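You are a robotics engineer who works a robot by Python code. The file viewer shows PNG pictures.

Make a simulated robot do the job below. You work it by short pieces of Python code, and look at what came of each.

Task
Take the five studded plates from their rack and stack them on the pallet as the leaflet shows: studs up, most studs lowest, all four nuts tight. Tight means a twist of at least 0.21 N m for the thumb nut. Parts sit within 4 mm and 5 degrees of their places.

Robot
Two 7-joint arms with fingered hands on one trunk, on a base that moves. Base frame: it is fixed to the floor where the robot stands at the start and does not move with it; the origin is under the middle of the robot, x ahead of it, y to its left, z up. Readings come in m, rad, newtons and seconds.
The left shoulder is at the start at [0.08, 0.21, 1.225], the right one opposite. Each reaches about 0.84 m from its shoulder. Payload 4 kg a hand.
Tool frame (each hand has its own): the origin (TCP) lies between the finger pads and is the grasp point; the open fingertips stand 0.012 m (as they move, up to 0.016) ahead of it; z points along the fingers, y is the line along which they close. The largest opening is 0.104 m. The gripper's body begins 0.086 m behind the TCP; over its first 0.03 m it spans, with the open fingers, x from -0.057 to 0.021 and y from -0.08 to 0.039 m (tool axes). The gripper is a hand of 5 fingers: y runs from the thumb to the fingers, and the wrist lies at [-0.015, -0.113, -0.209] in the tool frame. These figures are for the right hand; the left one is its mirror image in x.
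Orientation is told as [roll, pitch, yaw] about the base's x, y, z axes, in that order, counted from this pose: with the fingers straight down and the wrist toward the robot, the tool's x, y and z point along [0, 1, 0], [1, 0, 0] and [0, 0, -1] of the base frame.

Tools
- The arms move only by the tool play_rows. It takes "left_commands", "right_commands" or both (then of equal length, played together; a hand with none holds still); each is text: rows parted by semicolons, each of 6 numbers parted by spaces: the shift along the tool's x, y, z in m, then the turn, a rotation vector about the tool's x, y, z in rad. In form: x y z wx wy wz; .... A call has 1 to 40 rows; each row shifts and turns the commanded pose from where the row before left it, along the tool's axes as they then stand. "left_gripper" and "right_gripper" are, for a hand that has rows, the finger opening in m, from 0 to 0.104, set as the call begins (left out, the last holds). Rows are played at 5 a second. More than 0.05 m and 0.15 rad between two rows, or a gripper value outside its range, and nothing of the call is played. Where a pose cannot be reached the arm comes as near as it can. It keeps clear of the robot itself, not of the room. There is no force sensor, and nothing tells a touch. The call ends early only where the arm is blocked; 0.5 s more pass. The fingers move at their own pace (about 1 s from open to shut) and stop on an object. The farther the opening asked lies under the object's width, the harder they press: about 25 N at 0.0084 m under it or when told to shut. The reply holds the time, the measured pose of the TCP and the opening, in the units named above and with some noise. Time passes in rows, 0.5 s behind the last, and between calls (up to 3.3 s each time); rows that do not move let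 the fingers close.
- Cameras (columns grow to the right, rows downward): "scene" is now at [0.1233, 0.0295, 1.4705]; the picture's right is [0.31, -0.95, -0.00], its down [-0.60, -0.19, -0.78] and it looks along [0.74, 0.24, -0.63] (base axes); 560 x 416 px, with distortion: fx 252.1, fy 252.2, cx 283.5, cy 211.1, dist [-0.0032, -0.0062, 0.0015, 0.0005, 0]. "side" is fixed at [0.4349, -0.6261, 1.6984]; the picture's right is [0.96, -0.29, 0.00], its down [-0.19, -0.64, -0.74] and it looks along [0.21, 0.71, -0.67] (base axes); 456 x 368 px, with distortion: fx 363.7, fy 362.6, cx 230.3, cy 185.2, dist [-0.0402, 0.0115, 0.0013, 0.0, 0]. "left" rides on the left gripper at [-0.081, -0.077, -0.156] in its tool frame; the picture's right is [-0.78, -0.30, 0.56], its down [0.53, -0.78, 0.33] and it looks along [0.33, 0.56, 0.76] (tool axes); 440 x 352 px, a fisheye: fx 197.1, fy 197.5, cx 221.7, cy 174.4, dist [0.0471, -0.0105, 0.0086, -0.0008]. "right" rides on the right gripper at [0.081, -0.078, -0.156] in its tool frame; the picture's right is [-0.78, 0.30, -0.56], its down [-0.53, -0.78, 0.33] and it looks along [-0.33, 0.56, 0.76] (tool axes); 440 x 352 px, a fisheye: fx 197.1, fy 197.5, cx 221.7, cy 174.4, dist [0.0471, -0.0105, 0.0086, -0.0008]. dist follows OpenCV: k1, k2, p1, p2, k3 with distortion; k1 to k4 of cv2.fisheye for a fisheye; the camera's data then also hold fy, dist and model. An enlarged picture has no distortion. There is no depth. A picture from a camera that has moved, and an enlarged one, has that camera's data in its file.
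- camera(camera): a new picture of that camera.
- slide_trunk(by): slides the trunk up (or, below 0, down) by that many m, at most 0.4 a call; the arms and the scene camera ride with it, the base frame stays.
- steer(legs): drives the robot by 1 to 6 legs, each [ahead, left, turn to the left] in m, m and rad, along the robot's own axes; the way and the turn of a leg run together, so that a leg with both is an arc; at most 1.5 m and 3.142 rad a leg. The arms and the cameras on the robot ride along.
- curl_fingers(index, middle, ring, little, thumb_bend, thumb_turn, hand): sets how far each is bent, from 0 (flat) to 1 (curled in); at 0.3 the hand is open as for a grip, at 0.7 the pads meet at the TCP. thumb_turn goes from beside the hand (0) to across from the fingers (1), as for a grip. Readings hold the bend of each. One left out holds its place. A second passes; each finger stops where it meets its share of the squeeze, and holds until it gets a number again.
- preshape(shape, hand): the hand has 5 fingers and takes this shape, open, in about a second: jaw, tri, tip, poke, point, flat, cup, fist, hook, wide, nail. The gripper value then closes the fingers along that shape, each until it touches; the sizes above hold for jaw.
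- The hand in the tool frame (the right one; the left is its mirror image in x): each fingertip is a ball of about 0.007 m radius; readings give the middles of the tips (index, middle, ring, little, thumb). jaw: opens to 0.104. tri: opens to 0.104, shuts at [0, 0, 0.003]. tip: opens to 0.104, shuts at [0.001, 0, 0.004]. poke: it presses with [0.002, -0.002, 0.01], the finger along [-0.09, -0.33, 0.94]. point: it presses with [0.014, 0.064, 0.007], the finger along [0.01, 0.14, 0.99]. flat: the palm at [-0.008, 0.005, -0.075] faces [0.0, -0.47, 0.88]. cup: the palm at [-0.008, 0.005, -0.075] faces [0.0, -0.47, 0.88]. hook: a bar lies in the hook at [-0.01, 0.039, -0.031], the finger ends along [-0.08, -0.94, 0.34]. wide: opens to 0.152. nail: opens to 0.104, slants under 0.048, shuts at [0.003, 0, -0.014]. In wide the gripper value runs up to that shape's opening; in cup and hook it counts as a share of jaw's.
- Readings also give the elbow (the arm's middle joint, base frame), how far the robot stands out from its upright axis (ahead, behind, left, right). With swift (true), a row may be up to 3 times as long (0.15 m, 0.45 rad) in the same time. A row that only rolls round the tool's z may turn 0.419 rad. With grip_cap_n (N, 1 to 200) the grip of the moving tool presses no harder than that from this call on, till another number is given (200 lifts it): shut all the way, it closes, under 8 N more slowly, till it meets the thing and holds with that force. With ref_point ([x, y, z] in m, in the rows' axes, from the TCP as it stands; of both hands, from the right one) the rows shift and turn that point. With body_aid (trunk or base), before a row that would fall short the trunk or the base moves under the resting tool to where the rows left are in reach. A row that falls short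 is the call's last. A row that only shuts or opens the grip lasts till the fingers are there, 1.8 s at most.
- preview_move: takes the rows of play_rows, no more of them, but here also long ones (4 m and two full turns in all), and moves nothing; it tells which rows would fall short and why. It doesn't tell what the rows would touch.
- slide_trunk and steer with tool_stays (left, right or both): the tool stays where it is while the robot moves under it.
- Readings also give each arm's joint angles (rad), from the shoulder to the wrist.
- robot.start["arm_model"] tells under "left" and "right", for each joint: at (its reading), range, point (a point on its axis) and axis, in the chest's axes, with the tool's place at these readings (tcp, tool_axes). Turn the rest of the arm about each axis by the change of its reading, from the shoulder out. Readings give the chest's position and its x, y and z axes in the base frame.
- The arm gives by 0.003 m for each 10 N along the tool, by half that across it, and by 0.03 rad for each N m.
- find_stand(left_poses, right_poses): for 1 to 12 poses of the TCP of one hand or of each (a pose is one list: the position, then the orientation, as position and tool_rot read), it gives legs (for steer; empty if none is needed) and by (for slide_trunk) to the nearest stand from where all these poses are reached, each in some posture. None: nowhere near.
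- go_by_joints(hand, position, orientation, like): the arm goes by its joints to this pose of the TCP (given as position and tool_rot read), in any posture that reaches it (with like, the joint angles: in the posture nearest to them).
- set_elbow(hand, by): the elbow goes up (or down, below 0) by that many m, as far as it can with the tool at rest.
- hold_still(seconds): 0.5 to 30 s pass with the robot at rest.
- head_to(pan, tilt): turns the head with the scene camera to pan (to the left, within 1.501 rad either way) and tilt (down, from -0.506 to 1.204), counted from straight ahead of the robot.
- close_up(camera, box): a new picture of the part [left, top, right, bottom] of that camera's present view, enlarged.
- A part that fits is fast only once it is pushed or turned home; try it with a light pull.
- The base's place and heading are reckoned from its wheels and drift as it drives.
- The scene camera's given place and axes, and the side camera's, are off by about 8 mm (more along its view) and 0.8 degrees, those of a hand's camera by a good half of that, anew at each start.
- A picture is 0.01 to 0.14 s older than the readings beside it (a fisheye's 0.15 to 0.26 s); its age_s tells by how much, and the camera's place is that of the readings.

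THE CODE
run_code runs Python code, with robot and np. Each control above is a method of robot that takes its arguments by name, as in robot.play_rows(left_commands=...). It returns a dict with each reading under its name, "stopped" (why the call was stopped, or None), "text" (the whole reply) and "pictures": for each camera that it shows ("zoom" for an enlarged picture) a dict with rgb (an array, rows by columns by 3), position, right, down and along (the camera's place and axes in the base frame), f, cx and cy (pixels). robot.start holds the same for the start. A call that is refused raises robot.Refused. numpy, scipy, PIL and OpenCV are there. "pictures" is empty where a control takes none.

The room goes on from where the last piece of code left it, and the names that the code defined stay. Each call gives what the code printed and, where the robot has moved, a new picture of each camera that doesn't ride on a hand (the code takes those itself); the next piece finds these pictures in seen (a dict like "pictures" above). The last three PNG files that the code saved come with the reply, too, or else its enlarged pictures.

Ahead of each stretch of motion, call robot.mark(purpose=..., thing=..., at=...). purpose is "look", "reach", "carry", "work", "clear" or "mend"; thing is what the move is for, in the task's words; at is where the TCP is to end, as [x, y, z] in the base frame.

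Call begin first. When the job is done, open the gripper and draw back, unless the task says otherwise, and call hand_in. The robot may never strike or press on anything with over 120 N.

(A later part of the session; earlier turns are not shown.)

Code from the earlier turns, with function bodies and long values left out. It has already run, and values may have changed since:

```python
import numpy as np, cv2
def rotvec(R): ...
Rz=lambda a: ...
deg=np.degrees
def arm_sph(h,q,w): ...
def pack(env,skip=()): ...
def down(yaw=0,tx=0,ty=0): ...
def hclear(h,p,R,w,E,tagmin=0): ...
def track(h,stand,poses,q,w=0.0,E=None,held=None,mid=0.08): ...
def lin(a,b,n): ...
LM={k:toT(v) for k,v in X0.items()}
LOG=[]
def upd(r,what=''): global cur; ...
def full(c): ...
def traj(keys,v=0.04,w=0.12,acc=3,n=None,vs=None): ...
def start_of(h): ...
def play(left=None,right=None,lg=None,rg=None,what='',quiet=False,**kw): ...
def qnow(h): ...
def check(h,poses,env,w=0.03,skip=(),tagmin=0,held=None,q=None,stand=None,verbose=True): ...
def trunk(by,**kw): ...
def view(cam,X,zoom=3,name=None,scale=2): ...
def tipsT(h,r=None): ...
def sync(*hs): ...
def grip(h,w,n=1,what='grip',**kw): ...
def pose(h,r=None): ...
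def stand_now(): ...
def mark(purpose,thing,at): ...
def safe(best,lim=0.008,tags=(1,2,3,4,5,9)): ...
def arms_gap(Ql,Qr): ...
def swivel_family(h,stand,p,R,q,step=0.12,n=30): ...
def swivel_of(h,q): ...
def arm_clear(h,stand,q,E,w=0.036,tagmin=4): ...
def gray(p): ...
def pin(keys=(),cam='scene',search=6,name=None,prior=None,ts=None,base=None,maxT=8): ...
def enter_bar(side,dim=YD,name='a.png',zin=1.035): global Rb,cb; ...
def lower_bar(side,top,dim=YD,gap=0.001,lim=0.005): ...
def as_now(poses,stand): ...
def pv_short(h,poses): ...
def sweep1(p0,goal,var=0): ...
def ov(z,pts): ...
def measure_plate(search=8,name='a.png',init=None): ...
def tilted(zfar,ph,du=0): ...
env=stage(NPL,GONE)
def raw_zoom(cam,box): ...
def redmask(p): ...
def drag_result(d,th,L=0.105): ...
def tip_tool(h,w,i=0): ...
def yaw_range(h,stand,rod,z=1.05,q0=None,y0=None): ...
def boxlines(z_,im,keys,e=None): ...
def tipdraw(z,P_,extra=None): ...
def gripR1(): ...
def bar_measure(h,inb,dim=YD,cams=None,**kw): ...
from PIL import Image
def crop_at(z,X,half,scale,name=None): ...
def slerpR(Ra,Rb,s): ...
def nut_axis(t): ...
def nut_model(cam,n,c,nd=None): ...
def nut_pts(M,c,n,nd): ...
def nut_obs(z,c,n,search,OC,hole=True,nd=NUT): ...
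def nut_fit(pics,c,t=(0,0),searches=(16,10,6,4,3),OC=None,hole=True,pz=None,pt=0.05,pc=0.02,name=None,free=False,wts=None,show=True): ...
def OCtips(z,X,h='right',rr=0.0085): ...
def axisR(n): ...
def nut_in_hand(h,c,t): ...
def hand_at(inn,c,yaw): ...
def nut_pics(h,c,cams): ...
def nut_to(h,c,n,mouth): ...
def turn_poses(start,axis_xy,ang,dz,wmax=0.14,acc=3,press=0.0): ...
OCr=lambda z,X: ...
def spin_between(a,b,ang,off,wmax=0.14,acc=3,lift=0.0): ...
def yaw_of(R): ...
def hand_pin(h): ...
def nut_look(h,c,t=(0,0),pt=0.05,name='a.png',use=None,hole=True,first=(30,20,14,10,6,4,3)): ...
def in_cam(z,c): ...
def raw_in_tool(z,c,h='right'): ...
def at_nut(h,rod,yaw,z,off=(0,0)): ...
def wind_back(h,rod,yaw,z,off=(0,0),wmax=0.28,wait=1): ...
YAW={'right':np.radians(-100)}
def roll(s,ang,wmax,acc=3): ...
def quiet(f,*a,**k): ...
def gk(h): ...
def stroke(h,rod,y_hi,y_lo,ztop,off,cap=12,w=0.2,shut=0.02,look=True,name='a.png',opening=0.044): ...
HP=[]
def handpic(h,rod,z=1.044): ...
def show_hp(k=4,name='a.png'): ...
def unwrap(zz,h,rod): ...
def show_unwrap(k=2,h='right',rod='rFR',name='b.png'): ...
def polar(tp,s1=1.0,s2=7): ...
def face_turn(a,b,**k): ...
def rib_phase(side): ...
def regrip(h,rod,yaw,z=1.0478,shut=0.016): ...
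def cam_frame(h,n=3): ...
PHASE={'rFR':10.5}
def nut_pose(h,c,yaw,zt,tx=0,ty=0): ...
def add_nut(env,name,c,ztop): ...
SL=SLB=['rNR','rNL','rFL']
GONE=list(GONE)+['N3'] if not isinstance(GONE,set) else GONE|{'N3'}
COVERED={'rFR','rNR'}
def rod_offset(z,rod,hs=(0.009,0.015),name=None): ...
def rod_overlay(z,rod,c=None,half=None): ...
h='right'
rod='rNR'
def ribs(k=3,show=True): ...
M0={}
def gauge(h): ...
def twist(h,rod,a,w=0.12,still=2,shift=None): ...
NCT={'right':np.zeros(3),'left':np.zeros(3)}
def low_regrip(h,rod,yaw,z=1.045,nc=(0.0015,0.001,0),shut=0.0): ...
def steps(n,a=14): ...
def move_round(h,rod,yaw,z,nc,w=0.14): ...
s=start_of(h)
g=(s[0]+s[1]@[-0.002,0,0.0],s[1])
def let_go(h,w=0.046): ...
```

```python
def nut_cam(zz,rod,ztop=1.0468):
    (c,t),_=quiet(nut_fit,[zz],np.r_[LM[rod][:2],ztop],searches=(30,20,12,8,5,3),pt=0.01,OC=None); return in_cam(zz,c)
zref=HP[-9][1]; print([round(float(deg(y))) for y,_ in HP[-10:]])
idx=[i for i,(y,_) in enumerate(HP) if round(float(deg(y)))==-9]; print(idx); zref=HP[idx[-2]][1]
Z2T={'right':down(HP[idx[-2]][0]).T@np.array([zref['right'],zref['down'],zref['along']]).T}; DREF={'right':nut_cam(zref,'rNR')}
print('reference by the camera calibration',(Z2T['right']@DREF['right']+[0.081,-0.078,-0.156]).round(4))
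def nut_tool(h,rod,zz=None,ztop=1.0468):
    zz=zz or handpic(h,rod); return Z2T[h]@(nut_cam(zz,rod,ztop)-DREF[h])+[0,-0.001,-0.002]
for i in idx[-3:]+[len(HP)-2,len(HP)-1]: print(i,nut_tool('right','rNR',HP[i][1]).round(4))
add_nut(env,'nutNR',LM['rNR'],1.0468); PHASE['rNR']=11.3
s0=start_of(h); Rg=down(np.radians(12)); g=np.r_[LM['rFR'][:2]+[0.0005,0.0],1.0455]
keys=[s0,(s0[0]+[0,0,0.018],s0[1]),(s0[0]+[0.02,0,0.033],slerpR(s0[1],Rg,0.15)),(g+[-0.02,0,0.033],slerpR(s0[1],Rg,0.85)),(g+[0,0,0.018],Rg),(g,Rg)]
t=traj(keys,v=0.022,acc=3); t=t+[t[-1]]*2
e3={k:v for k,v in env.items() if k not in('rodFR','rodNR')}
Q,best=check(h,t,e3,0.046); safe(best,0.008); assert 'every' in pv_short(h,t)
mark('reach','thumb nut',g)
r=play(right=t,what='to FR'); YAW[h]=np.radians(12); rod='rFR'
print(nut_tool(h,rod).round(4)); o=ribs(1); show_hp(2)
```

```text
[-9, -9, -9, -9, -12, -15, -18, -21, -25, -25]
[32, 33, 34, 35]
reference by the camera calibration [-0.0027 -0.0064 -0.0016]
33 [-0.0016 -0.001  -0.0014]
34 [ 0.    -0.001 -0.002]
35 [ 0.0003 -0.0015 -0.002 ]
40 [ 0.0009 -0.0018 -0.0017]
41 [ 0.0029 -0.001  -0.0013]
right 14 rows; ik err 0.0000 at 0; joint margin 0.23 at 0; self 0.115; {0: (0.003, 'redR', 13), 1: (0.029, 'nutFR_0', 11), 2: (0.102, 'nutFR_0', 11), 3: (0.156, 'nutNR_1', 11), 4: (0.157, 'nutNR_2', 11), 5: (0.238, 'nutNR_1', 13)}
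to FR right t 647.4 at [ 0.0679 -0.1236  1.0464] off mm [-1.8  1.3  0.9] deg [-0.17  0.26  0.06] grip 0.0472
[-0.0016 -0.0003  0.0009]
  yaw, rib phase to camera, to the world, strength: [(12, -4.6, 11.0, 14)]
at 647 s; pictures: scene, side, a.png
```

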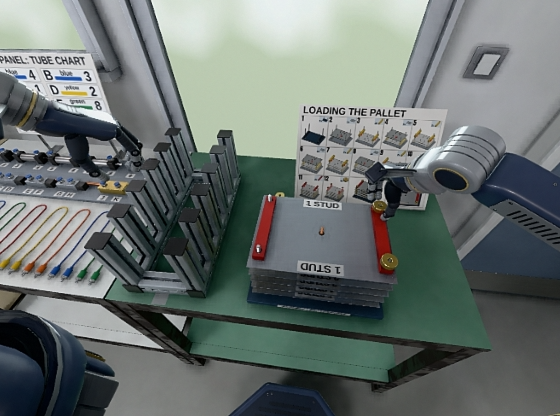

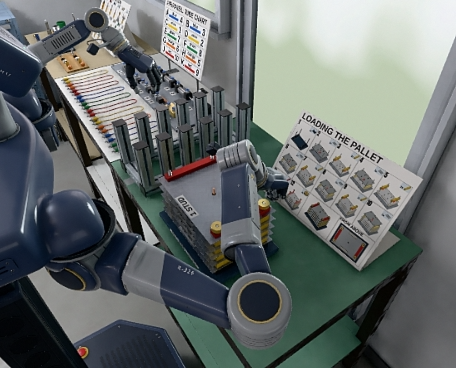

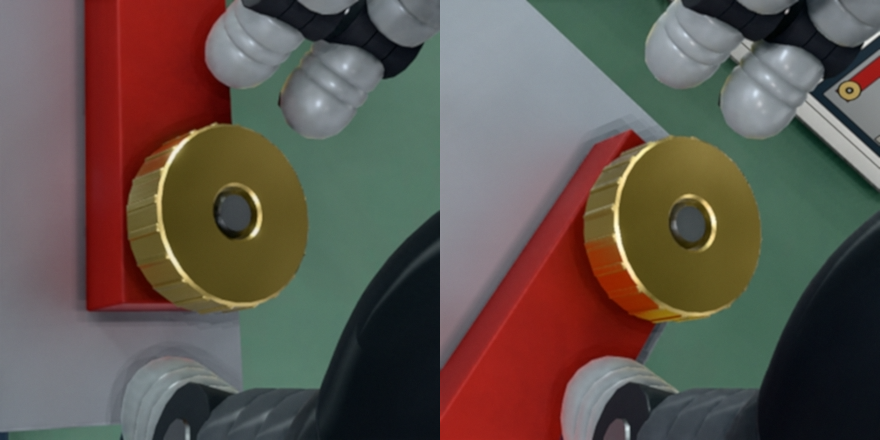

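```python
def shut_on(h,dx,dy,dz,n=7):
    s=start_of(h); g=(s[0]+s[1]@[dx,dy,dz],s[1]); NCT[h]=np.array([0.001 if h=='right' else -0.001,-0.0005,0])
    mark('work','thumb nut',g[0]); M0.clear(); gauge(h)
    r=play(**{h:[g]*n,gk(h):0.0},what='shut',grip_cap_n=200); print('  tips',np.array(r[h+'_fingertips'])[[0,1,4]].tolist())
    print('  nut in tool',nut_tool(h,rod).round(4)); gauge(h); return ribs(2,show=False)
o=shut_on(h,-0.0015,0.0003,0.0014)
r=twist(h,rod,16,w=0.08,shift=np.array([0.0022,0,0])); rv,tc=gauge(h); o=ribs(3); print(nut_tool(h,rod,HP[-1][1]).round(4))
```

```text
gauge (12 marks): turn in tool deg [0. 0. 0.] lag deg -0.00 TCP shift in tool mm [ 0. -0. -0.]
shut right t 649.3 at [ 0.0676 -0.1264  1.0431] off mm [-2.8 -0.1 -1. ] deg [-0.17  0.26  0.06] grip 0.0186
  tips [[0.0099, 0.0179, 0.004], [-0.0099, 0.0162, 0.004], [-0.0001, -0.0169, 0.0037]]
  nut in tool [ 0.0004  0.0004 -0.0024]
  gauge (12 marks): turn in tool deg [ 0.01 -0.03  0.02] lag deg -0.02 TCP shift in tool mm [-0.7 -0.8  2.6]
  yaw, rib phase to camera, to the world, strength: [(12, -4.6, 11.0, 14), (12, -5.8, 10.9, 16)]
twist 16 right t 650.8 at [ 0.0685 -0.1249  1.0443] off mm [-1.4  3.7  0.2] deg [ 0.28 -0.19  1.22] grip 0.0175
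  yaw -4 tips [[0.0094, 0.0168, 0.0029], [-0.009, 0.0182, 0.005], [-0.0038, -0.0177, 0.0025]]
  gauge (12 marks): turn in tool deg [-0.41  0.43 -1.17] lag deg 1.17 TCP shift in tool mm [ 2.5 -0.7  2.6]
  yaw, rib phase to camera, to the world, strength: [(12, -4.6, 11.0, 14), (12, -5.8, 10.9, 16), (-4, 7.7, 9.7, 17)]
[-0.0007  0.0002 -0.0023]
at 651 s; pictures: scene, side, a.png
```

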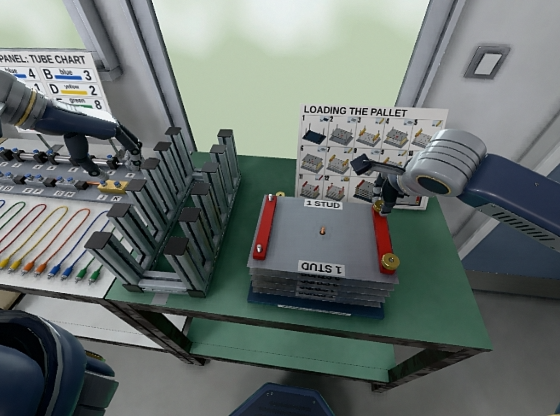

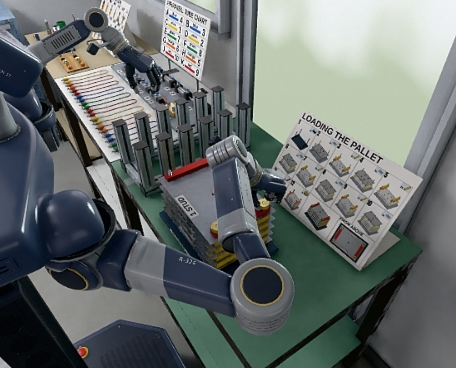

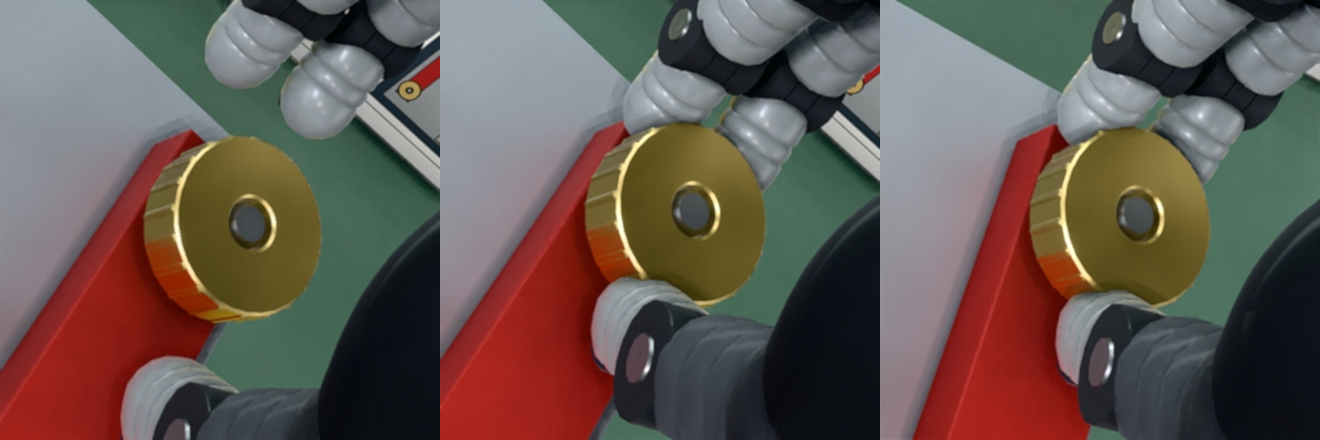

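```python
o=let_go(h)
s0=start_of('right'); Rp=down(np.radians(45)); park=np.array([-0.01,-0.33,1.14])
keys=[s0,(s0[0]+[0,0,0.02],s0[1]),(s0[0]+[-0.003,-0.02,0.05],slerpR(s0[1],Rp,0.1)),(np.array([0.03,-0.24,1.13]),slerpR(s0[1],Rp,0.6)),(park,Rp)]
t=traj(keys,v=0.04,acc=3); t=t+[t[-1]]
Q,best=check('right',t,e3,0.046); safe(best,0.008); assert 'every' in pv_short('right',t)
mark('clear','thumb nut',park)
r=play(right=t,what='park right')
# plan the left hand's way to the far left nut
eN2={k:v for k,v in env.items() if not k.startswith('N2')}
sync('left'); s0=start_of('left')
for y in (-30,-25,-20,-15,-10):
    g=(np.r_[LM['N2'][:2],0.866],down(np.radians(y)))
    keys=[s0,(np.array([0.12,0.26,1.14]),slerpR(s0[1],g[1],0.6)),(np.r_[g[0][:2]+[-0.02,0.015],1.07],g[1]),(np.r_[g[0][:2],0.98],g[1]),g]
    t=traj(keys,v=0.04,acc=3); print(y,end=' '); Q,best=check('left',t,eN2,0.046)
```

```text
let go right t 652.4 at [ 0.0687 -0.1292  1.0436] off mm [-1.2 -0.5 -0.5] deg [ 0.11 -0.01  0.25] grip 0.0462
  gauge (12 marks): turn in tool deg [-0.28  0.18 -0.15] lag deg 0.15 TCP shift in tool mm [-2.2 -0.3  3. ]
held minus free: turn deg [ 0.24 -0.14  1.03] shift mm [-2.1  2.8  0.7] [12] [12] TWIST N m 0.60
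  yaw, rib phase to camera, to the world, strength: [(12, -5.8, 10.9, 16), (-4, 7.7, 9.7, 17), (-4, 7.4, 9.6, 14)]
right 12 rows; ik err 0.0000 at 10; joint margin 0.38 at 10; self 0.255; {0: (0.007, 'nutFR_0', 0), 1: (0.035, 'nutFR_0', 0), 2: (0.107, 'nutFR_0', 0), 3: (0.165, 'stud_0', 0), 4: (0.159, 'nutNR_0', 0), 5: (0.233, 'nutNR_1', 0)}
park right right t 655.7 at [-0.0108 -0.3324  1.1405] off mm [-0.8 -2.4  0.5] deg [ 0.    0.24 -0.05] grip 0.0462
-30 left 18 rows; ik err 0.0000 at 0; joint margin 0.38 at 0; self 0.286; {0: (0.004, 'table', 17), 1: (0.014, 'leaflet', 17), 2: (0.055, 'post3-1', 16), 3: (0.016, 'stack', 17), 4: (-0.003, 'post2-1', 17), 5: (0.017, 'post0-1', 17)}
-25 left 18 rows; ik err 0.0000 at 0; joint margin 0.38 at 0; self 0.287; {0: (0.004, 'table', 17), 1: (0.016, 'leaflet', 15), 2: (0.051, 'stack', 17), 3: (0.019, 'stack', 17), 4: (-0.001, 'post2-1', 17), 5: (0.021, 'post0-1', 17)}
-20 left 18 rows; ik err 0.0000 at 0; joint margin 0.37 at 0; self 0.288; {0: (0.004, 'table', 17), 1: (0.018, 'leaflet', 15), 2: (0.045, 'stack', 17), 3: (0.023, 'stack', 17), 4: (0.003, 'post2-1', 17), 5: (0.023, 'post0-1', 17)}
-15 left 18 rows; ik err 0.0000 at 0; joint margin 0.37 at 0; self 0.288; {0: (0.004, 'table', 17), 1: (0.02, 'leaflet', 16), 2: (0.039, 'stack', 17), 3: (0.027, 'stack', 17), 4: (0.005, 'post1-1', 17), 5: (0.025, 'post0-1', 17)}
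-10 left 18 rows; ik err 0.0000 at 0; joint margin 0.37 at 0; self 0.288; {0: (0.004, 'table', 17), 1: (0.023, 'leaflet', 17), 2: (0.035, 'stack', 17), 3: (0.033, 'stack', 17), 4: (0.007, 'post1-1', 17), 5: (0.026, 'post0-1', 17)}
at 656 s; pictures: scene, side, a.png
```

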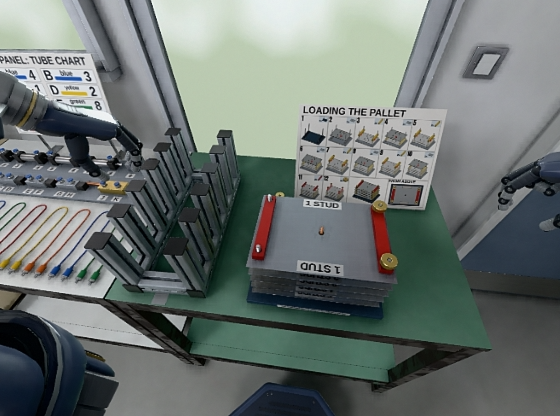

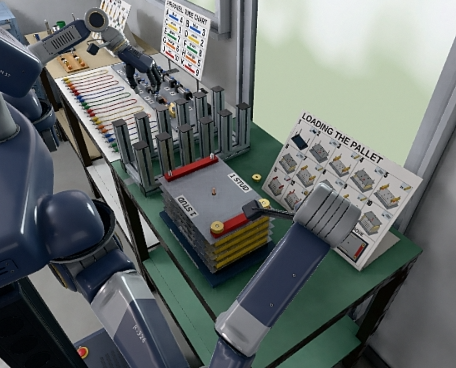

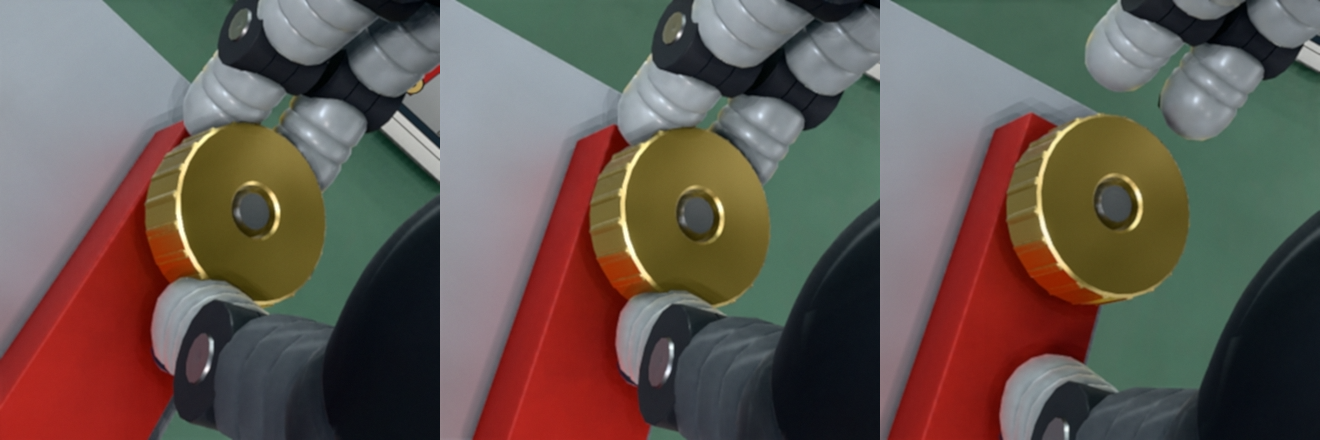

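```python
print({k:(np.round(v[0],3).tolist(),np.round(v[2],3).tolist()) for k,v in env.items() if k.startswith('post') and k.endswith('-1')})
print('swivel now',swivel_of('left',qnow('left')),'right',swivel_of('right',qnow('right')))
# how the robot itself placed the right elbow in the picks
for what,rr in LOG:
    if what in('down N4','down N3','reach N4'): print(what,rr['right_joint angles'],swivel_of('right',np.array(rr['right_joint angles'])))
```

```text
{'post0-1': ([-0.09, 0.284, 0.949], [0.018, 0.018, 0.098]), 'post1-1': ([-0.01, 0.287, 0.949], [0.018, 0.018, 0.098]), 'post2-1': ([0.07, 0.29, 0.949], [0.018, 0.018, 0.098]), 'post3-1': ([0.149, 0.294, 0.949], [0.018, 0.018, 0.098]), 'post4-1': ([0.229, 0.297, 0.949], [0.018, 0.018, 0.098]), 'post5-1': ([0.309, 0.3, 0.949], [0.018, 0.018, 0.098])}
swivel now 97.05668492800214 right -121.17197390347194
reach N4 [0.393, 1.044, -1.25, 0.552, 1.705, -1.168, -1.525] -115.97954571143143
down N4 [0.342, 1.009, -1.218, 0.443, 1.714, -1.14, -1.616] -116.89450209883067
down N3 [0.147, 1.314, -1.48, 0.349, 2.046, -1.471, -1.787] -97.7353573740964
at 656 s; pictures: none, as the robot has not moved
```

```python
st=stand_now(); qL=qnow('left')
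def table(k,yaws,zts,du=0,dv=0,hd=None,skip=()):
    E=pack(env,(k,'table')+tuple(skip))
    for zt in zts:
        S_=(st[0]+du,st[1]+dv,st[2] if hd is None else hd,zt)
        for y in yaws:
            p,R=np.r_[LM[k][:2],0.866],down(np.radians(y))
            Q,inf=track('left',S_,lin(pose('left'),(p,R),10),qL)
            if inf[-1,0]>1e-3: print(k,zt,y,'out of reach'); continue
            fam=swivel_family('left',S_,p,R,Q[-1],step=0.15,n=12); sw=np.array([swivel_of('left',q) for q in fam]); cl=[arm_clear('left',S_,q,E,0.046) for q in fam]
            o=np.argsort(sw); pick=[o[np.abs(sw[o]-a).argmin()] for a in (60,80,100,120) if np.abs(sw-a).min()<8]
            hc=hclear('left',p,R,0.046,E)
            print(k,zt,y,'hand %.0f %s'%(hc[0]*1000,hc[1]),'elbow %.2f'%Q[-1][3],'own sw %.0f'%swivel_of('left',Q[-1]),' '.join('%.0f:%.0f(%s)'%(sw[i],cl[i][0]*1000,cl[i][1][:7]) for i in pick))
table('N2',(-20,0,20,30,40),(1.213,1.3))
table('N1',(-100,-110,-120),(1.213,1.26),skip=('N2',))
```

```text
N2 1.213 -20 hand 18 leaflet elbow 0.86 own sw 96 59:27(stack) 83:19(post2-1) 102:2(post1-1) 122:-24(post0-1)
N2 1.213 0 hand 13 redL elbow 0.90 own sw 93 60:9(redL) 80:9(redL) 100:8(post1-1) 119:-27(post0-1)
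N2 1.213 20 hand 15 redL elbow 0.82 own sw 91 59:11(stack) 78:6(rodFL) 97:0(rodFL) 123:-37(post0-1)
N2 1.213 30 hand 19 stack elbow 0.74 own sw 90 58:14(stack) 77:10(rodFL) 103:-6(rodFL) 121:-29(post0-1)
N2 1.213 40 hand 21 leafback elbow 0.63 own sw 89 58:19(rodFL) 83:6(rodFL) 102:-4(rodFL) 120:-16(post0-1)
N2 1.3 -20 hand 18 leaflet elbow 0.63 own sw 100 62:28(stack) 80:28(stack) 100:28(stack) 119:17(post1-1)
N2 1.3 0 hand 13 redL elbow 0.68 own sw 99 59:9(redL) 79:9(redL) 99:10(rodFL) 119:10(rodFL)
N2 1.3 20 hand 15 redL elbow 0.59 own sw 99 60:11(stack) 80:10(rodFL) 99:5(rodFL) 119:-0(rodFL)
N2 1.3 30 hand 19 stack elbow 0.49 own sw 99 60:14(stack) 79:14(rodFL) 99:9(rodFL) 118:2(rodFL)
N2 1.3 40 hand 21 leafback elbow 0.32 own sw 98 60:21(stack) 79:18(rodFL) 98:12(rodFL) 123:5(rodFL)
N1 1.213 -100 hand 11 post3-1 elbow 0.55 own sw 108 61:6(post3-1) 78:7(post3-1) 102:1(post2-1) 120:-11(post0-1)
N1 1.213 -110 hand 17 post4-1 elbow 0.34 own sw 107 58:11(post4-1) 82:11(post4-1) 101:9(post2-1) 119:3(post0-1)
N1 1.213 -120 out of reach
N1 1.26 -100 hand 11 post3-1 elbow 0.41 own sw 108 60:6(post3-1) 78:6(post3-1) 102:6(post3-1) 120:6(post2-1)
N1 1.26 -110 hand 17 post4-1 elbow 0.09 own sw 107 58:11(post4-1) 83:11(post4-1) 101:11(post4-1) 119:11(post4-1)
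N1 1.26 -120 out of reach
at 656 s; pictures: none, as the robot has not moved
```

```python
e1={k:v for k,v in env.items() if not k.startswith('N2') and not k.startswith('N1')}; add_nut(e1,'nutFL',LM['rFL'],1.0468); E=pack(e1,('table',))
res=[]
for zt in (1.26,1.3):
    S_=(st[0],st[1],st[2],zt); q0=None
    for y in (-110,-105,-100,-95,-90,-85):
        for tx in (0,-3,-5,3,5):
            for ty in (-6,0,6):
                p,R=np.r_[LM['N1'][:2],0.8655],down(np.radians(y),np.radians(tx),np.radians(ty))
                hc=hclear('left',p,R,0.046,E)
                if hc[0]<0.012: continue
                Q,inf=track('left',S_,lin(pose('left'),(p,R),6) if q0 is None else [(p,R)]*2,qL if q0 is None else q0)
                if inf[-1,0]>1e-3 or Q[-1][3]<0.3: continue
                q0=Q[-1]; ac=arm_clear('left',S_,q0,E,0.046)
                res.append((min(hc[0],ac[0]),zt,y,tx,ty,round(hc[0]*1000),hc[1],round(ac[0]*1000),ac[1],round(float(q0[3]),2),round(swivel_of('left',q0))))
for x in sorted(res,key=lambda x:-x[0])[:22]: print(x[1:])
```

```text
(1.3, -95, 5, 0, 25, 'pallet', 21, 'post3-1', 0.39, 117)
(1.26, -105, 3, 0, 20, 'pallet', 21, 'post4-1', 0.34, 108)
(1.26, -105, 5, 0, 20, 'pallet', 24, 'post2-1', 0.37, 110)
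(1.3, -100, 5, 6, 21, 'pallet', 19, 'post3-1', 0.54, 114)
(1.3, -90, 5, 0, 20, 'nutFL_2', 19, 'post3-1', 0.48, 120)
(1.3, -105, 5, 6, 18, 'pallet', 20, 'post3-1', 0.45, 111)
(1.26, -100, 5, 0, 22, 'pallet', 17, 'post2-1', 0.46, 115)
(1.3, -95, 5, 6, 23, 'stack', 16, 'post2-1', 0.61, 119)
(1.26, -110, 3, 6, 16, 'pallet', 16, 'post3-1', 0.49, 105)
(1.26, -110, 5, 6, 16, 'pallet', 19, 'post2-1', 0.52, 106)
(1.3, -110, 5, 6, 16, 'pallet', 23, 'post3-1', 0.36, 107)
(1.3, -110, 3, 6, 16, 'pallet', 16, 'post3-1', 0.31, 105)
(1.3, -85, 5, -6, 15, 'nutFL_1', 16, 'post3-1', 0.32, 122)
(1.26, -90, 5, -6, 23, 'nutFL_1', 15, 'post2-1', 0.39, 120)
(1.26, -100, 3, 0, 22, 'post3-1', 13, 'post2-1', 0.44, 114)
(1.3, -85, 5, 0, 13, 'nutFL_2', 16, 'post2-1', 0.56, 123)
(1.3, -90, 5, 6, 21, 'stack', 13, 'post2-1', 0.68, 122)
(1.3, -95, 3, 0, 18, 'post3-1', 13, 'post3-1', 0.37, 116)
(1.3, -105, 3, 6, 18, 'post3-1', 12, 'post3-1', 0.42, 110)
(1.26, -105, 5, 6, 18, 'pallet', 12, 'post2-1', 0.6, 113)
(1.3, -100, 3, 6, 17, 'post3-1', 11, 'post3-1', 0.51, 114)
(1.26, -95, 5, 0, 25, 'pallet', 11, 'post2-1', 0.55, 118)
at 656 s; pictures: none, as the robot has not moved
```

```python
gN2=(np.r_[LM['N2'][:2],0.866],down(np.radians(-20)))
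mark('reach','thumb nut',gN2[0])
r=trunk(1.305-stand_now()[3])
r=upd(robot.preshape(shape='tri',hand='left'),'tri'); print(r['left_fingertips'])
ACT='left'; h='left'; sync('left'); s0=start_of('left'); g=gN2
keys=[s0,(np.array([0.12,0.26,1.17]),slerpR(s0[1],g[1],0.6)),(np.r_[g[0][:2]+[-0.02,0.015],1.07],g[1]),(np.r_[g[0][:2],0.98],g[1]),(np.r_[g[0][:2],0.915],g[1])]
t=traj(keys,v=0.04,acc=3); t=t+[t[-1]]*2
Q,best=check('left',t,eN2,0.046); safe(best,0.012); assert 'every' in pv_short('left',t)
r=play(left=t,lg=0.046,what='reach N2'); q=qnow('left'); print(r['left_fingertips'],'swivel',swivel_of('left',q))
b=pin([k for k in SLB if k not in COVERED])
zl=view('left',LM['N2']-[0,0,0.005],5)
c,t_=nut_fit([zl],LM['N2'],searches=(24,12,6,4,3),pz=0.0003,pt=0.003,OC=lambda z,X:OCtips(z,X,'left')); print(c-LM['N2'])
Image.fromarray(tipdraw(zl,tipsT('left'))).resize((880,880),Image.LANCZOS).save('a.png')
Q,best=check('left',lin(pose('left'),gN2,5),eN2,0.046)
```

```text
trunk [-0.4411  0.0289 -0.0067  1.3017]
[[-0.0087, 0.0579, 0.0037], [0.0094, 0.0582, 0.0035], [0.0249, -0.0081, -0.0519], [0.0369, -0.0094, -0.0573], [-0.0005, -0.0587, 0.0026]]
left 19 rows; ik err 0.0000 at 0; joint margin 0.38 at 0; self 0.278; {0: (0.019, 'leaflet', 16), 1: (0.019, 'leaflet', 18), 2: (0.068, 'stack', 16), 3: (0.056, 'stack', 18), 4: (0.058, 'post2-1', 18), 5: (0.081, 'post0-1', 18)}
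reach N2 left t 663.0 at [0.2502 0.1298 0.917 ] off mm [2.  2.6 2. ] deg [ 0.05 -0.02 -0.08] grip 0.0456
[[-0.0089, 0.031, 0.0043], [0.0089, 0.0303, 0.0035], [0.025, -0.0068, -0.0549], [0.0369, -0.0079, -0.0623], [0.0003, -0.0302, 0.0028]] swivel 86.09826458019802
scene pinned by 17 of 17; shift mm [-0.1  0.1  0.2] deg [-0.01 -0.   -0.01] []
nut top [0.2491 0.1309 0.8668] tilt deg [-0. -0.] sd mm [0.11 0.06 0.22] sd deg [0.2 0.2] n [('left', 66)] med px 0.22 
[ 9.35019667e-04  3.68537790e-03 -2.13211471e-05]
left 5 rows; ik err 0.0000 at 0; joint margin 0.59 at 4; self 0.271; {0: (0.004, 'table', 4), 1: (0.018, 'leaflet', 4), 2: (0.045, 'stack', 4), 3: (0.023, 'stack', 4), 4: (0.028, 'stack', 4), 5: (0.074, 'post0-1', 4)}
at 663 s; pictures: scene, side, a.png
```

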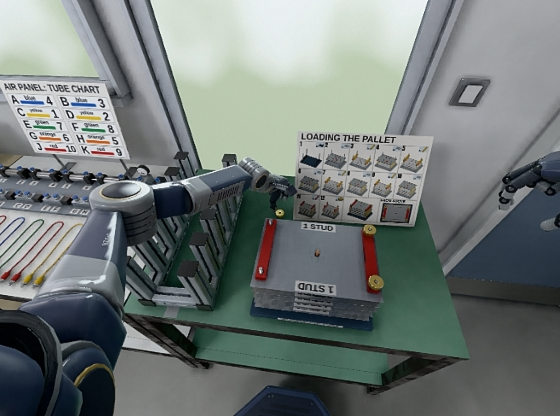

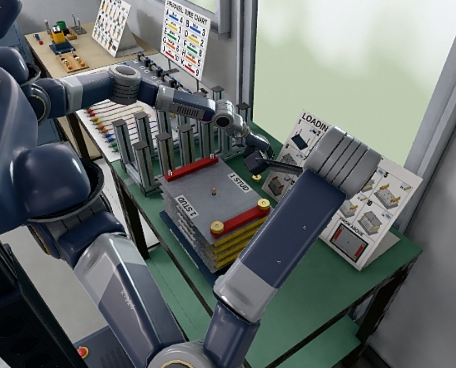

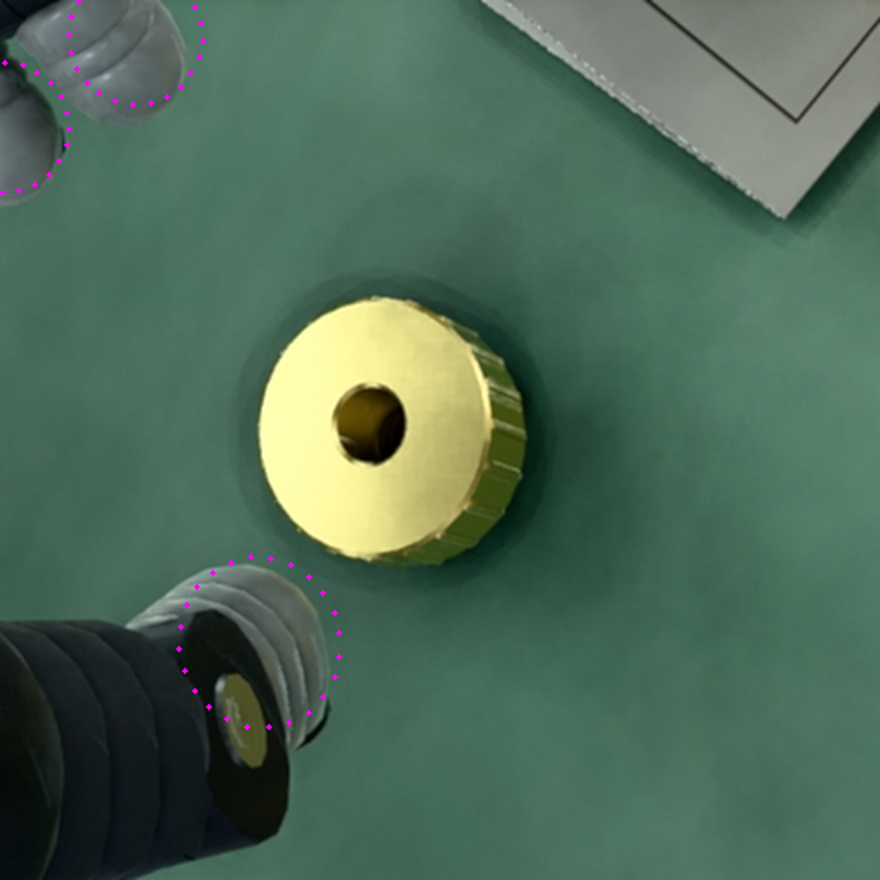

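```python
s0=start_of('left'); g=(np.array([0.2472,0.1263,0.8650]),gN2[1])
t=traj([s0,g],v=0.015,acc=2.5); t=t+[t[-1]]*2
r=play(left=t,what='down N2'); YAW['left']=np.radians(-20)
LM['tmp']=LM['N2'].copy(); h='left'
zz=handpic('left','tmp',z=0.864)
OCl=lambda z,X:OCtips(z,X,'left')
c,t_=nut_fit([zz],LM['N2'],searches=(24,12,6,4,3),pt=0.003,OC=None); p,R=pose('left'); print('nut top in tool',(R.T@(c-p)).round(4))
W=Image.new('RGB',(880,440)); W.paste(Image.fromarray(tipdraw(zz,tipsT('left'))),(0,0)); W.paste(Image.fromarray(zref['rgb'][:,::-1].copy()),(440,0)); W.resize((1760,880),Image.LANCZOS).save('a.png')
```

```text
down N2 left t 664.7 at [0.2455 0.1265 0.8646] off mm [-1.7  0.2 -0.4] deg [ 0.09  0.09 -0.08] grip 0.0456
nut top [0.2501 0.1286 0.8651] tilt deg [-0.  0.] sd mm [0.11 0.06 0.18] sd deg [0.2 0.2] n [('left', 66)] med px 0.26 
nut top in tool [ 0.0035  0.0036 -0.0005]
at 665 s; pictures: scene, side, a.png
```

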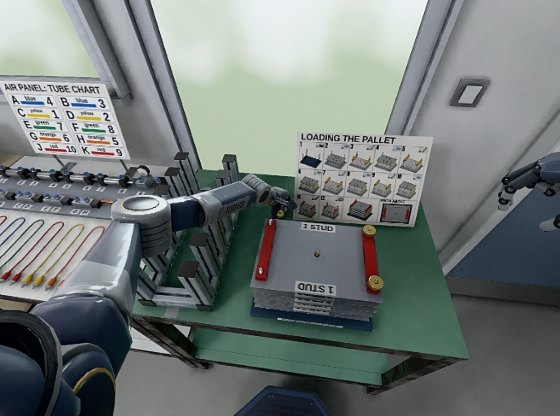

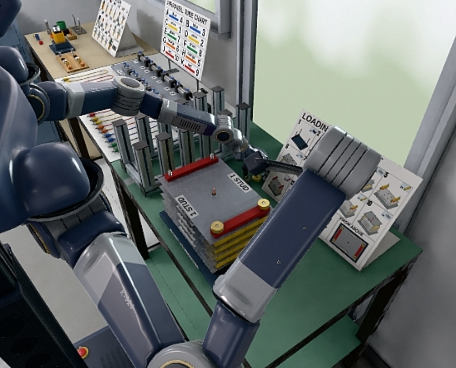

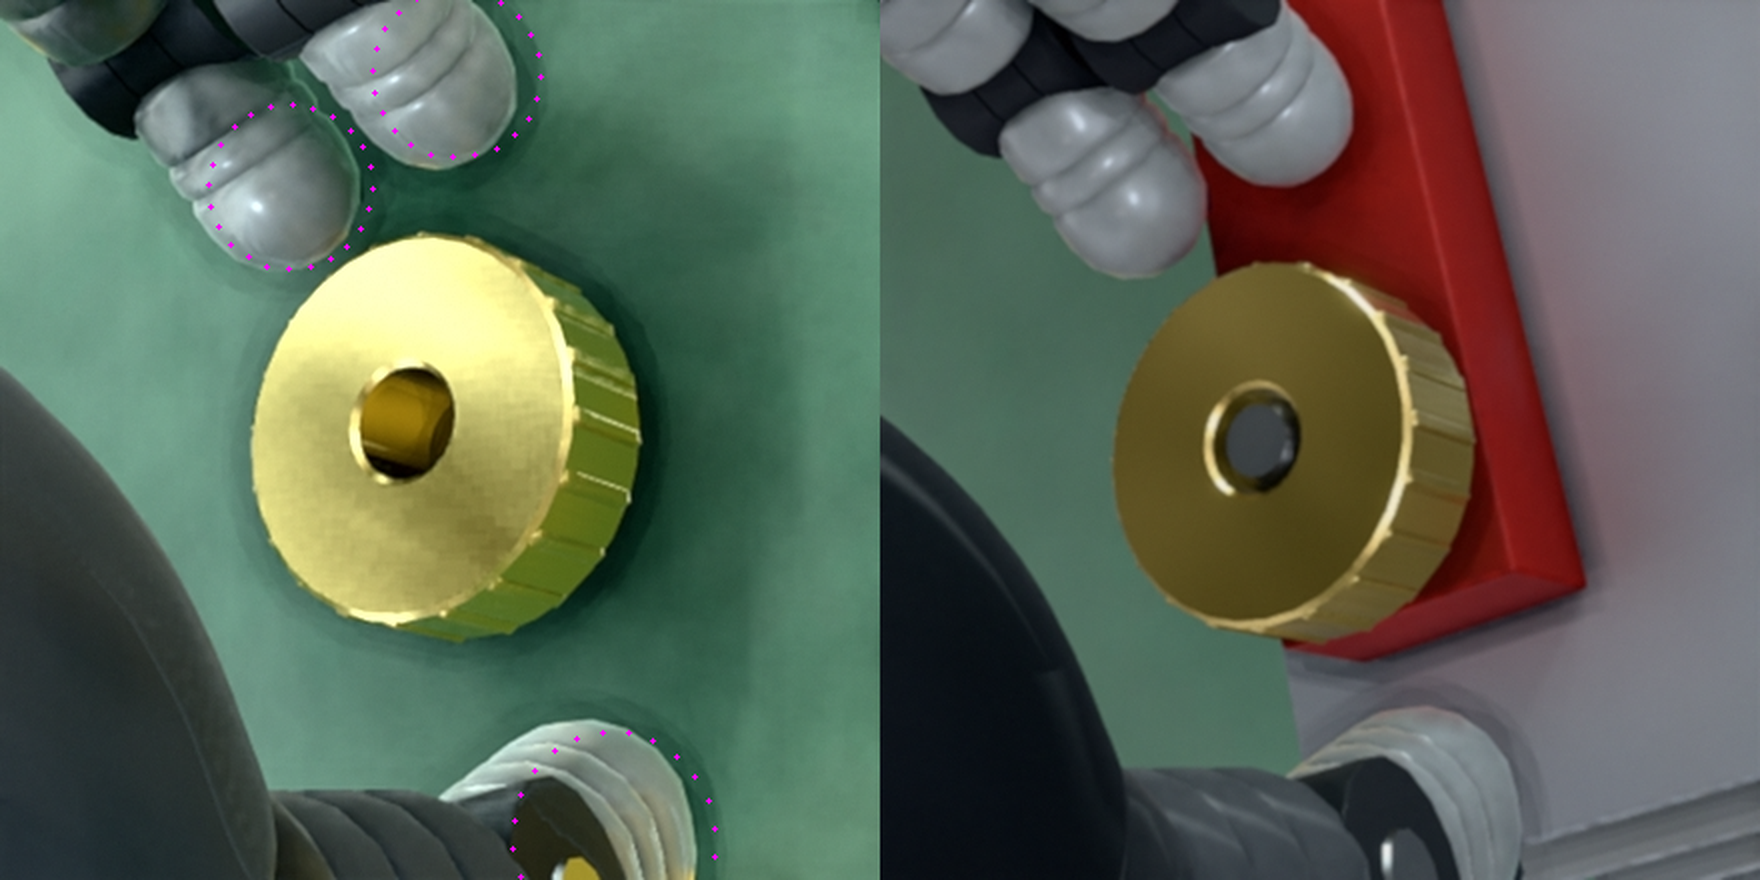

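```python
zrefL=HP[-1][1]; Z2T['left']=pose('left')[1].T@np.array([zrefL['right'],zrefL['down'],zrefL['along']]).T
DREF['left']=nut_cam(zrefL,'tmp',0.8668)-Z2T['left'].T@np.array([0,0.0015,0])
r=grip('left',0.02,n=2,grip_cap_n=15)
zz=handpic('left','tmp')
c,t_=nut_fit([zz],LM['N2'],searches=(30,20,10,6,4,3),pt=0.2,OC=OCl,name='a.png')
print('in tool',(Z2T['left']@(in_cam(zz,c)-DREF['left'])+[0,-0.001,-0.002]).round(4),(pose('left')[1].T@nut_axis(t_)).round(3))
print(yaw_range('left',stand_now(),'rFL'),yaw_range('left',stand_now(),'rNL'))
cams={k:full(k)['position'] for k in('scene','side','right')}
def seen_at(h,rod,yaws,INN):
    for y in yaws:
        g=hand_at(INN,np.r_[LM[rod][:2],1.069],np.radians(y))
        Q,inf=track(h,stand_now(),lin(pose(h),g,12),qnow(h)); S,tag=arm_sph(h,Q[-1],0.024); o='right' if h=='left' else 'left'; S=np.vstack([S,arm_sph(o,qnow(o),0.046)[0][arm_sph(o,qnow(o),0.046)[1]!=3]]); u,v,hd,z=stand_now(); S[:,:3]=S[:,:3]@Rz(hd).T+[u,v,z]
        X=np.r_[LM[rod][:2],1.064]+0.0149*np.array([[np.cos(a),np.sin(a),0] for a in np.linspace(0,6.28,16,endpoint=False)])
        print(y,inf[-1].round(3),{k:int(sum((np.linalg.norm((x+np.linspace(0.004,min(0.9,np.linalg.norm(cp-x)-0.03),300)[:,None]*(cp-x)/np.linalg.norm(cp-x))[:,None]-S[None,:,:3],axis=2)-S[:,3]).min()>0 for x in X)) for k,cp in cams.items()})
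seen_at('left','rFL',(60,80,100,115),(np.zeros(3),np.array([0,0,-1.])))
```

```text
grip left t 666.0 at [0.2456 0.1267 0.8645] off mm [-1.6  0.4 -0.5] deg [ 0.09  0.09 -0.08] grip 0.0251
[0.62, 0.61, 0.99, 1.0, 0.61, 1.0] [[-0.0087, 0.0184, 0.0035], [0.0083, 0.0197, 0.0038], [0.0238, -0.0071, -0.0617], [0.0355, -0.0068, -0.0673], [0.0005, -0.0191, 0.003]]
nut top [0.2486 0.1286 0.8654] tilt deg [-0.5 -0.3] sd mm [0.15 0.09 0.26] sd deg [0.5 0.5] n [('left', 49)] med px 0.24 
in tool [-0.0009 -0.0009 -0.0023] [-0.006 -0.008 -1.   ]
(-160, 119) (-250, 69)
60 [0.    0.04  0.265 1.   ] {'scene': 11, 'side': 9, 'right': 9}
80 [0.    0.041 0.275 1.   ] {'scene': 13, 'side': 8, 'right': 7}
100 [0.    0.033 0.273 1.   ] {'scene': 12, 'side': 10, 'right': 9}
115 [0.    0.028 0.266 1.   ] {'scene': 9, 'side': 12, 'right': 11}
at 666 s; pictures: scene, side, a.png
```

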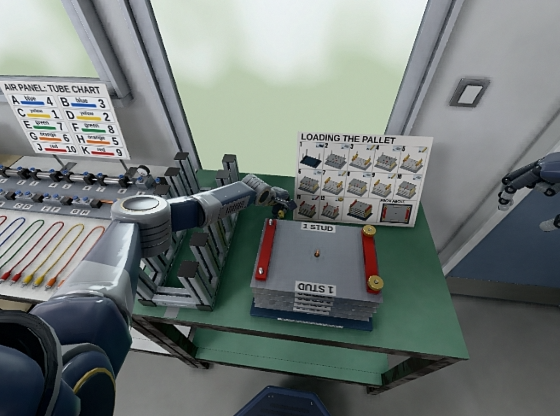

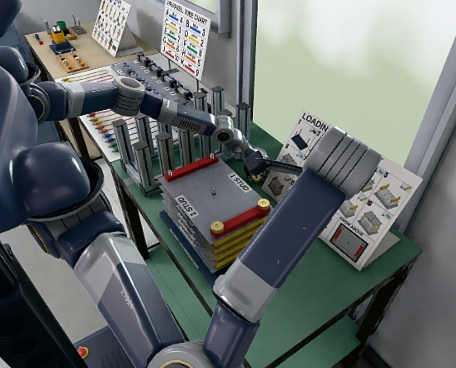

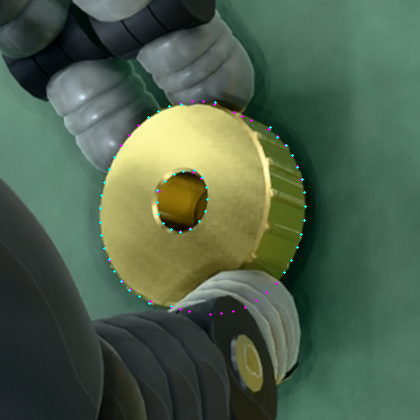

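```python
GONE=list(GONE)+['N2'] if not isinstance(GONE,set) else GONE|{'N2'}
for k in [k for k in env if k.startswith('N2')]: del env[k]
INN=(np.array([0.0,0.0,-0.0015]),np.array([0.0,0.0,-1.0]))
p0,R0_=start_of('left'); Y0=105; g=hand_at(INN,np.r_[LM['rFL'][:2],1.069],np.radians(Y0))
keys=[(p0,R0_),(p0+[0,0,0.03],R0_),(np.r_[p0[:2],0.97],R0_),(np.r_[p0[0]-0.03,p0[1],1.05],slerpR(R0_,g[1],0.2)),(np.array([0.15,0.125,1.09]),slerpR(R0_,g[1],0.55)),(g[0]+[0.025,0,0.024],slerpR(R0_,g[1],0.9)),(g[0]+[0.003,0.0,0.011],g[1]),g]
tC=traj(keys,v=0.034,w=0.14,acc=4); tC=tC+[tC[-1]]*2
Q,best=check('left',tC,env,0.024); safe(best,0.012); tx=pv_short('left',tC); print(tx); assert 'every' in tx
eFL={k:v for k,v in env.items() if k!='rodFL'}
st_=roll((g[0]-[0,0,0.018],g[1]),np.radians(-155-Y0),0.2)
Q2,best=check('left',st_,eFL,0.024,q=Q[-1]); print(pv_short('left',tC[3::4]+[tC[-1]]+st_)); print('gap to right arm',arms_gap(Q2,[qnow('right')]*len(Q2)))
mark('carry','thumb nut',g[0]-[0,0,0.017])
r=play(left=tC,what='carry N2'); print(r['left_fingertips'],r['left_joint angles']); YAW['left']=np.radians(Y0)
COVERED={'rFR','rNR','rFL'}
c,t_=nut_look('left',np.r_[LM['rFL'][:2],1.068],pt=0.1)
```

```text
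left 26 rows; ik err 0.0000 at 22; joint margin 0.03 at 20; self 0.267; {0: (0.007, 'table', 0), 1: (0.018, 'leaflet', 0), 2: (0.045, 'stack', 0), 3: (0.023, 'stack', 0), 4: (0.029, 'stack', 0), 5: (0.087, 'post0-1', 0)}
every row is in reach
left 26 rows; ik err 0.0000 at 25; joint margin 0.10 at 25; self 0.235; {0: (0.007, 'redL', 25), 1: (0.043, 'redL', 22), 2: (0.116, 'redL', 10), 3: (0.15, 'rodNL', 14), 4: (0.149, 'post01', 19), 5: (0.139, 'post01', 19)}
every row is in reach
gap to right arm [0.26 0.26 0.26 0.26 0.28 0.29 0.29 0.29 0.29 0.3  0.3  0.3  0.3  0.3
 0.3  0.3  0.3  0.3  0.3  0.3  0.3  0.3  0.3  0.3  0.3  0.3 ]
carry N2 left t 671.4 at [0.0678 0.1253 1.0673] off mm [-1.3  0.9 -0.2] deg [ 0.43 -0.06 -0.29] grip 0.0245
[[-0.0097, 0.0183, 0.0026], [0.0083, 0.0197, 0.0038], [0.0252, -0.0056, -0.0647], [0.0364, -0.0056, -0.0708], [-0.0006, -0.0187, 0.0024]] [0.0, 1.78, -2.061, 1.075, 1.78, -1.871, 2.791]
left pinned by 4 of 4; shift mm [ 0.9 -1.5  0.8] deg [0.09 0.05 0.03] []
scene pinned by 12 of 12; shift mm [-0.1  0.1  0.1] deg [-0.01 -0.   -0.  ] []
right pinned by 12 of 12; shift mm [-1.4  1.6 -1.8] deg [-0.24  0.05 -0.12] []
nut top [0.0661 0.1264 1.0672] tilt deg [-2.3 -0.8] sd mm [0.19 0.12 0.33] sd deg [0.5 0.7] n [('left', 48)] med px 0.30 
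nut top [0.0661 0.1264 1.0673] tilt deg [-2.6 -1.5] sd mm [0.06 0.08 0.07] sd deg [0.5 0.5] n [('left', 47), ('right', 42), ('side', 46)] med px 0.32 
MOUTH [0.0668 0.1268 1.0515] tilt [-2.6 -1.5] top in commanded tool [0.0025 0.0027 0.0002]
at 671 s; pictures: scene, side, a.png
```

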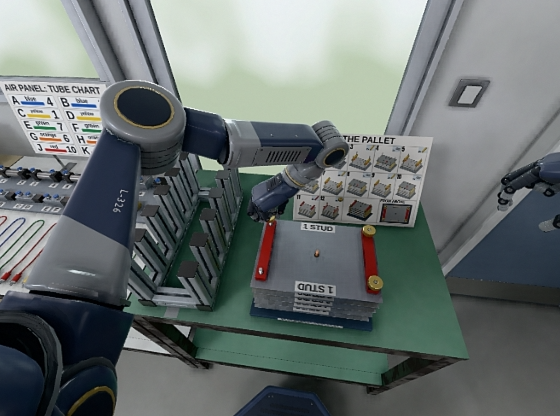

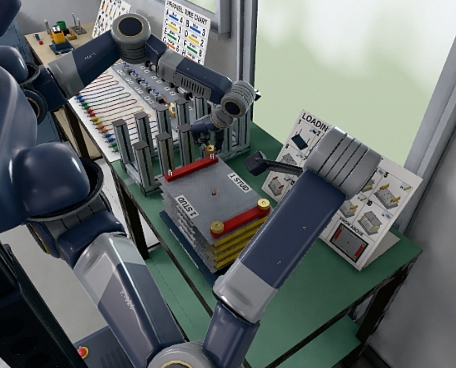

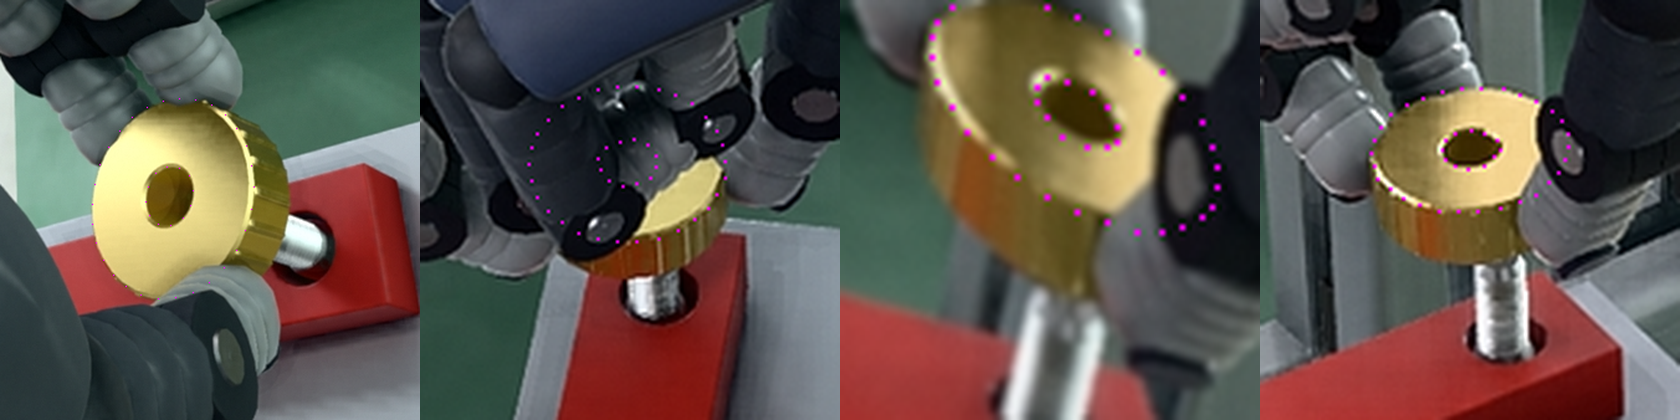

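```python
def onto_tip(h,rod,c,t_):
    n=nut_axis(t_); zm=(c-0.016*n)[2]; z1=max(min(zm,1.050),1.0485)
    g1=nut_to(h,c,n,np.r_[LM[rod][:2],z1]); s0=start_of(h); D=z1-1.0427
    t=[(s0[0]+(g1[0]-s0[0])*x,slerpR(s0[1],g1[1],x)) for x in (0.3,0.75,1)]+[(g1[0]-[0,0,D*x],g1[1]) for x in (0.2,0.5,0.8,1,1,1)]
    assert 'every' in pv_short(h,t); mark('work','thumb nut',t[-1][0]-[0,0,0.007])
    r=play(**{h:t},what='nut on tip'); print(np.array(r[h+'_fingertips'])[[0,1,4]].tolist())
    return nut_look(h,np.r_[LM[rod][:2],1.0585],pt=0.1)
c,t_=onto_tip('left','rFL',c,np.radians([-2.4,-1.2]))
```

```text
nut on tip left t 673.3 at [0.0712 0.1244 1.0589] off mm [-1.   2.   0.1] deg [ 0.08 -0.21  0.27] grip 0.0255
[[-0.0069, 0.0176, 0.0028], [0.0083, 0.0197, 0.0038], [-0.0006, -0.0187, 0.0024]]
left pinned by 4 of 4; shift mm [ 1.1 -1.5  1. ] deg [-0.01  0.12  0.05] []
scene pinned by 13 of 13; shift mm [-0.1  0.1  0. ] deg [-0.   -0.01 -0.01] []
right pinned by 12 of 12; shift mm [-1.4  2.  -2.2] deg [-0.23  0.04 -0.14] []
nut top [0.0701 0.1255 1.0599] tilt deg [1.6 2.3] sd mm [0.2  0.11 0.32] sd deg [0.5 0.7] n [('left', 52)] med px 0.37 
nut top [0.0697 0.1256 1.0593] tilt deg [1.5 0.9] sd mm [0.06 0.08 0.07] sd deg [0.5 0.5] n [('left', 49), ('right', 42), ('side', 43)] med px 0.37 
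MOUTH [0.0692 0.1253 1.0436] tilt [1.5 0.9] top in commanded tool [ 0.0017  0.0037 -0.0005]
at 673 s; pictures: scene, side, a.png
```

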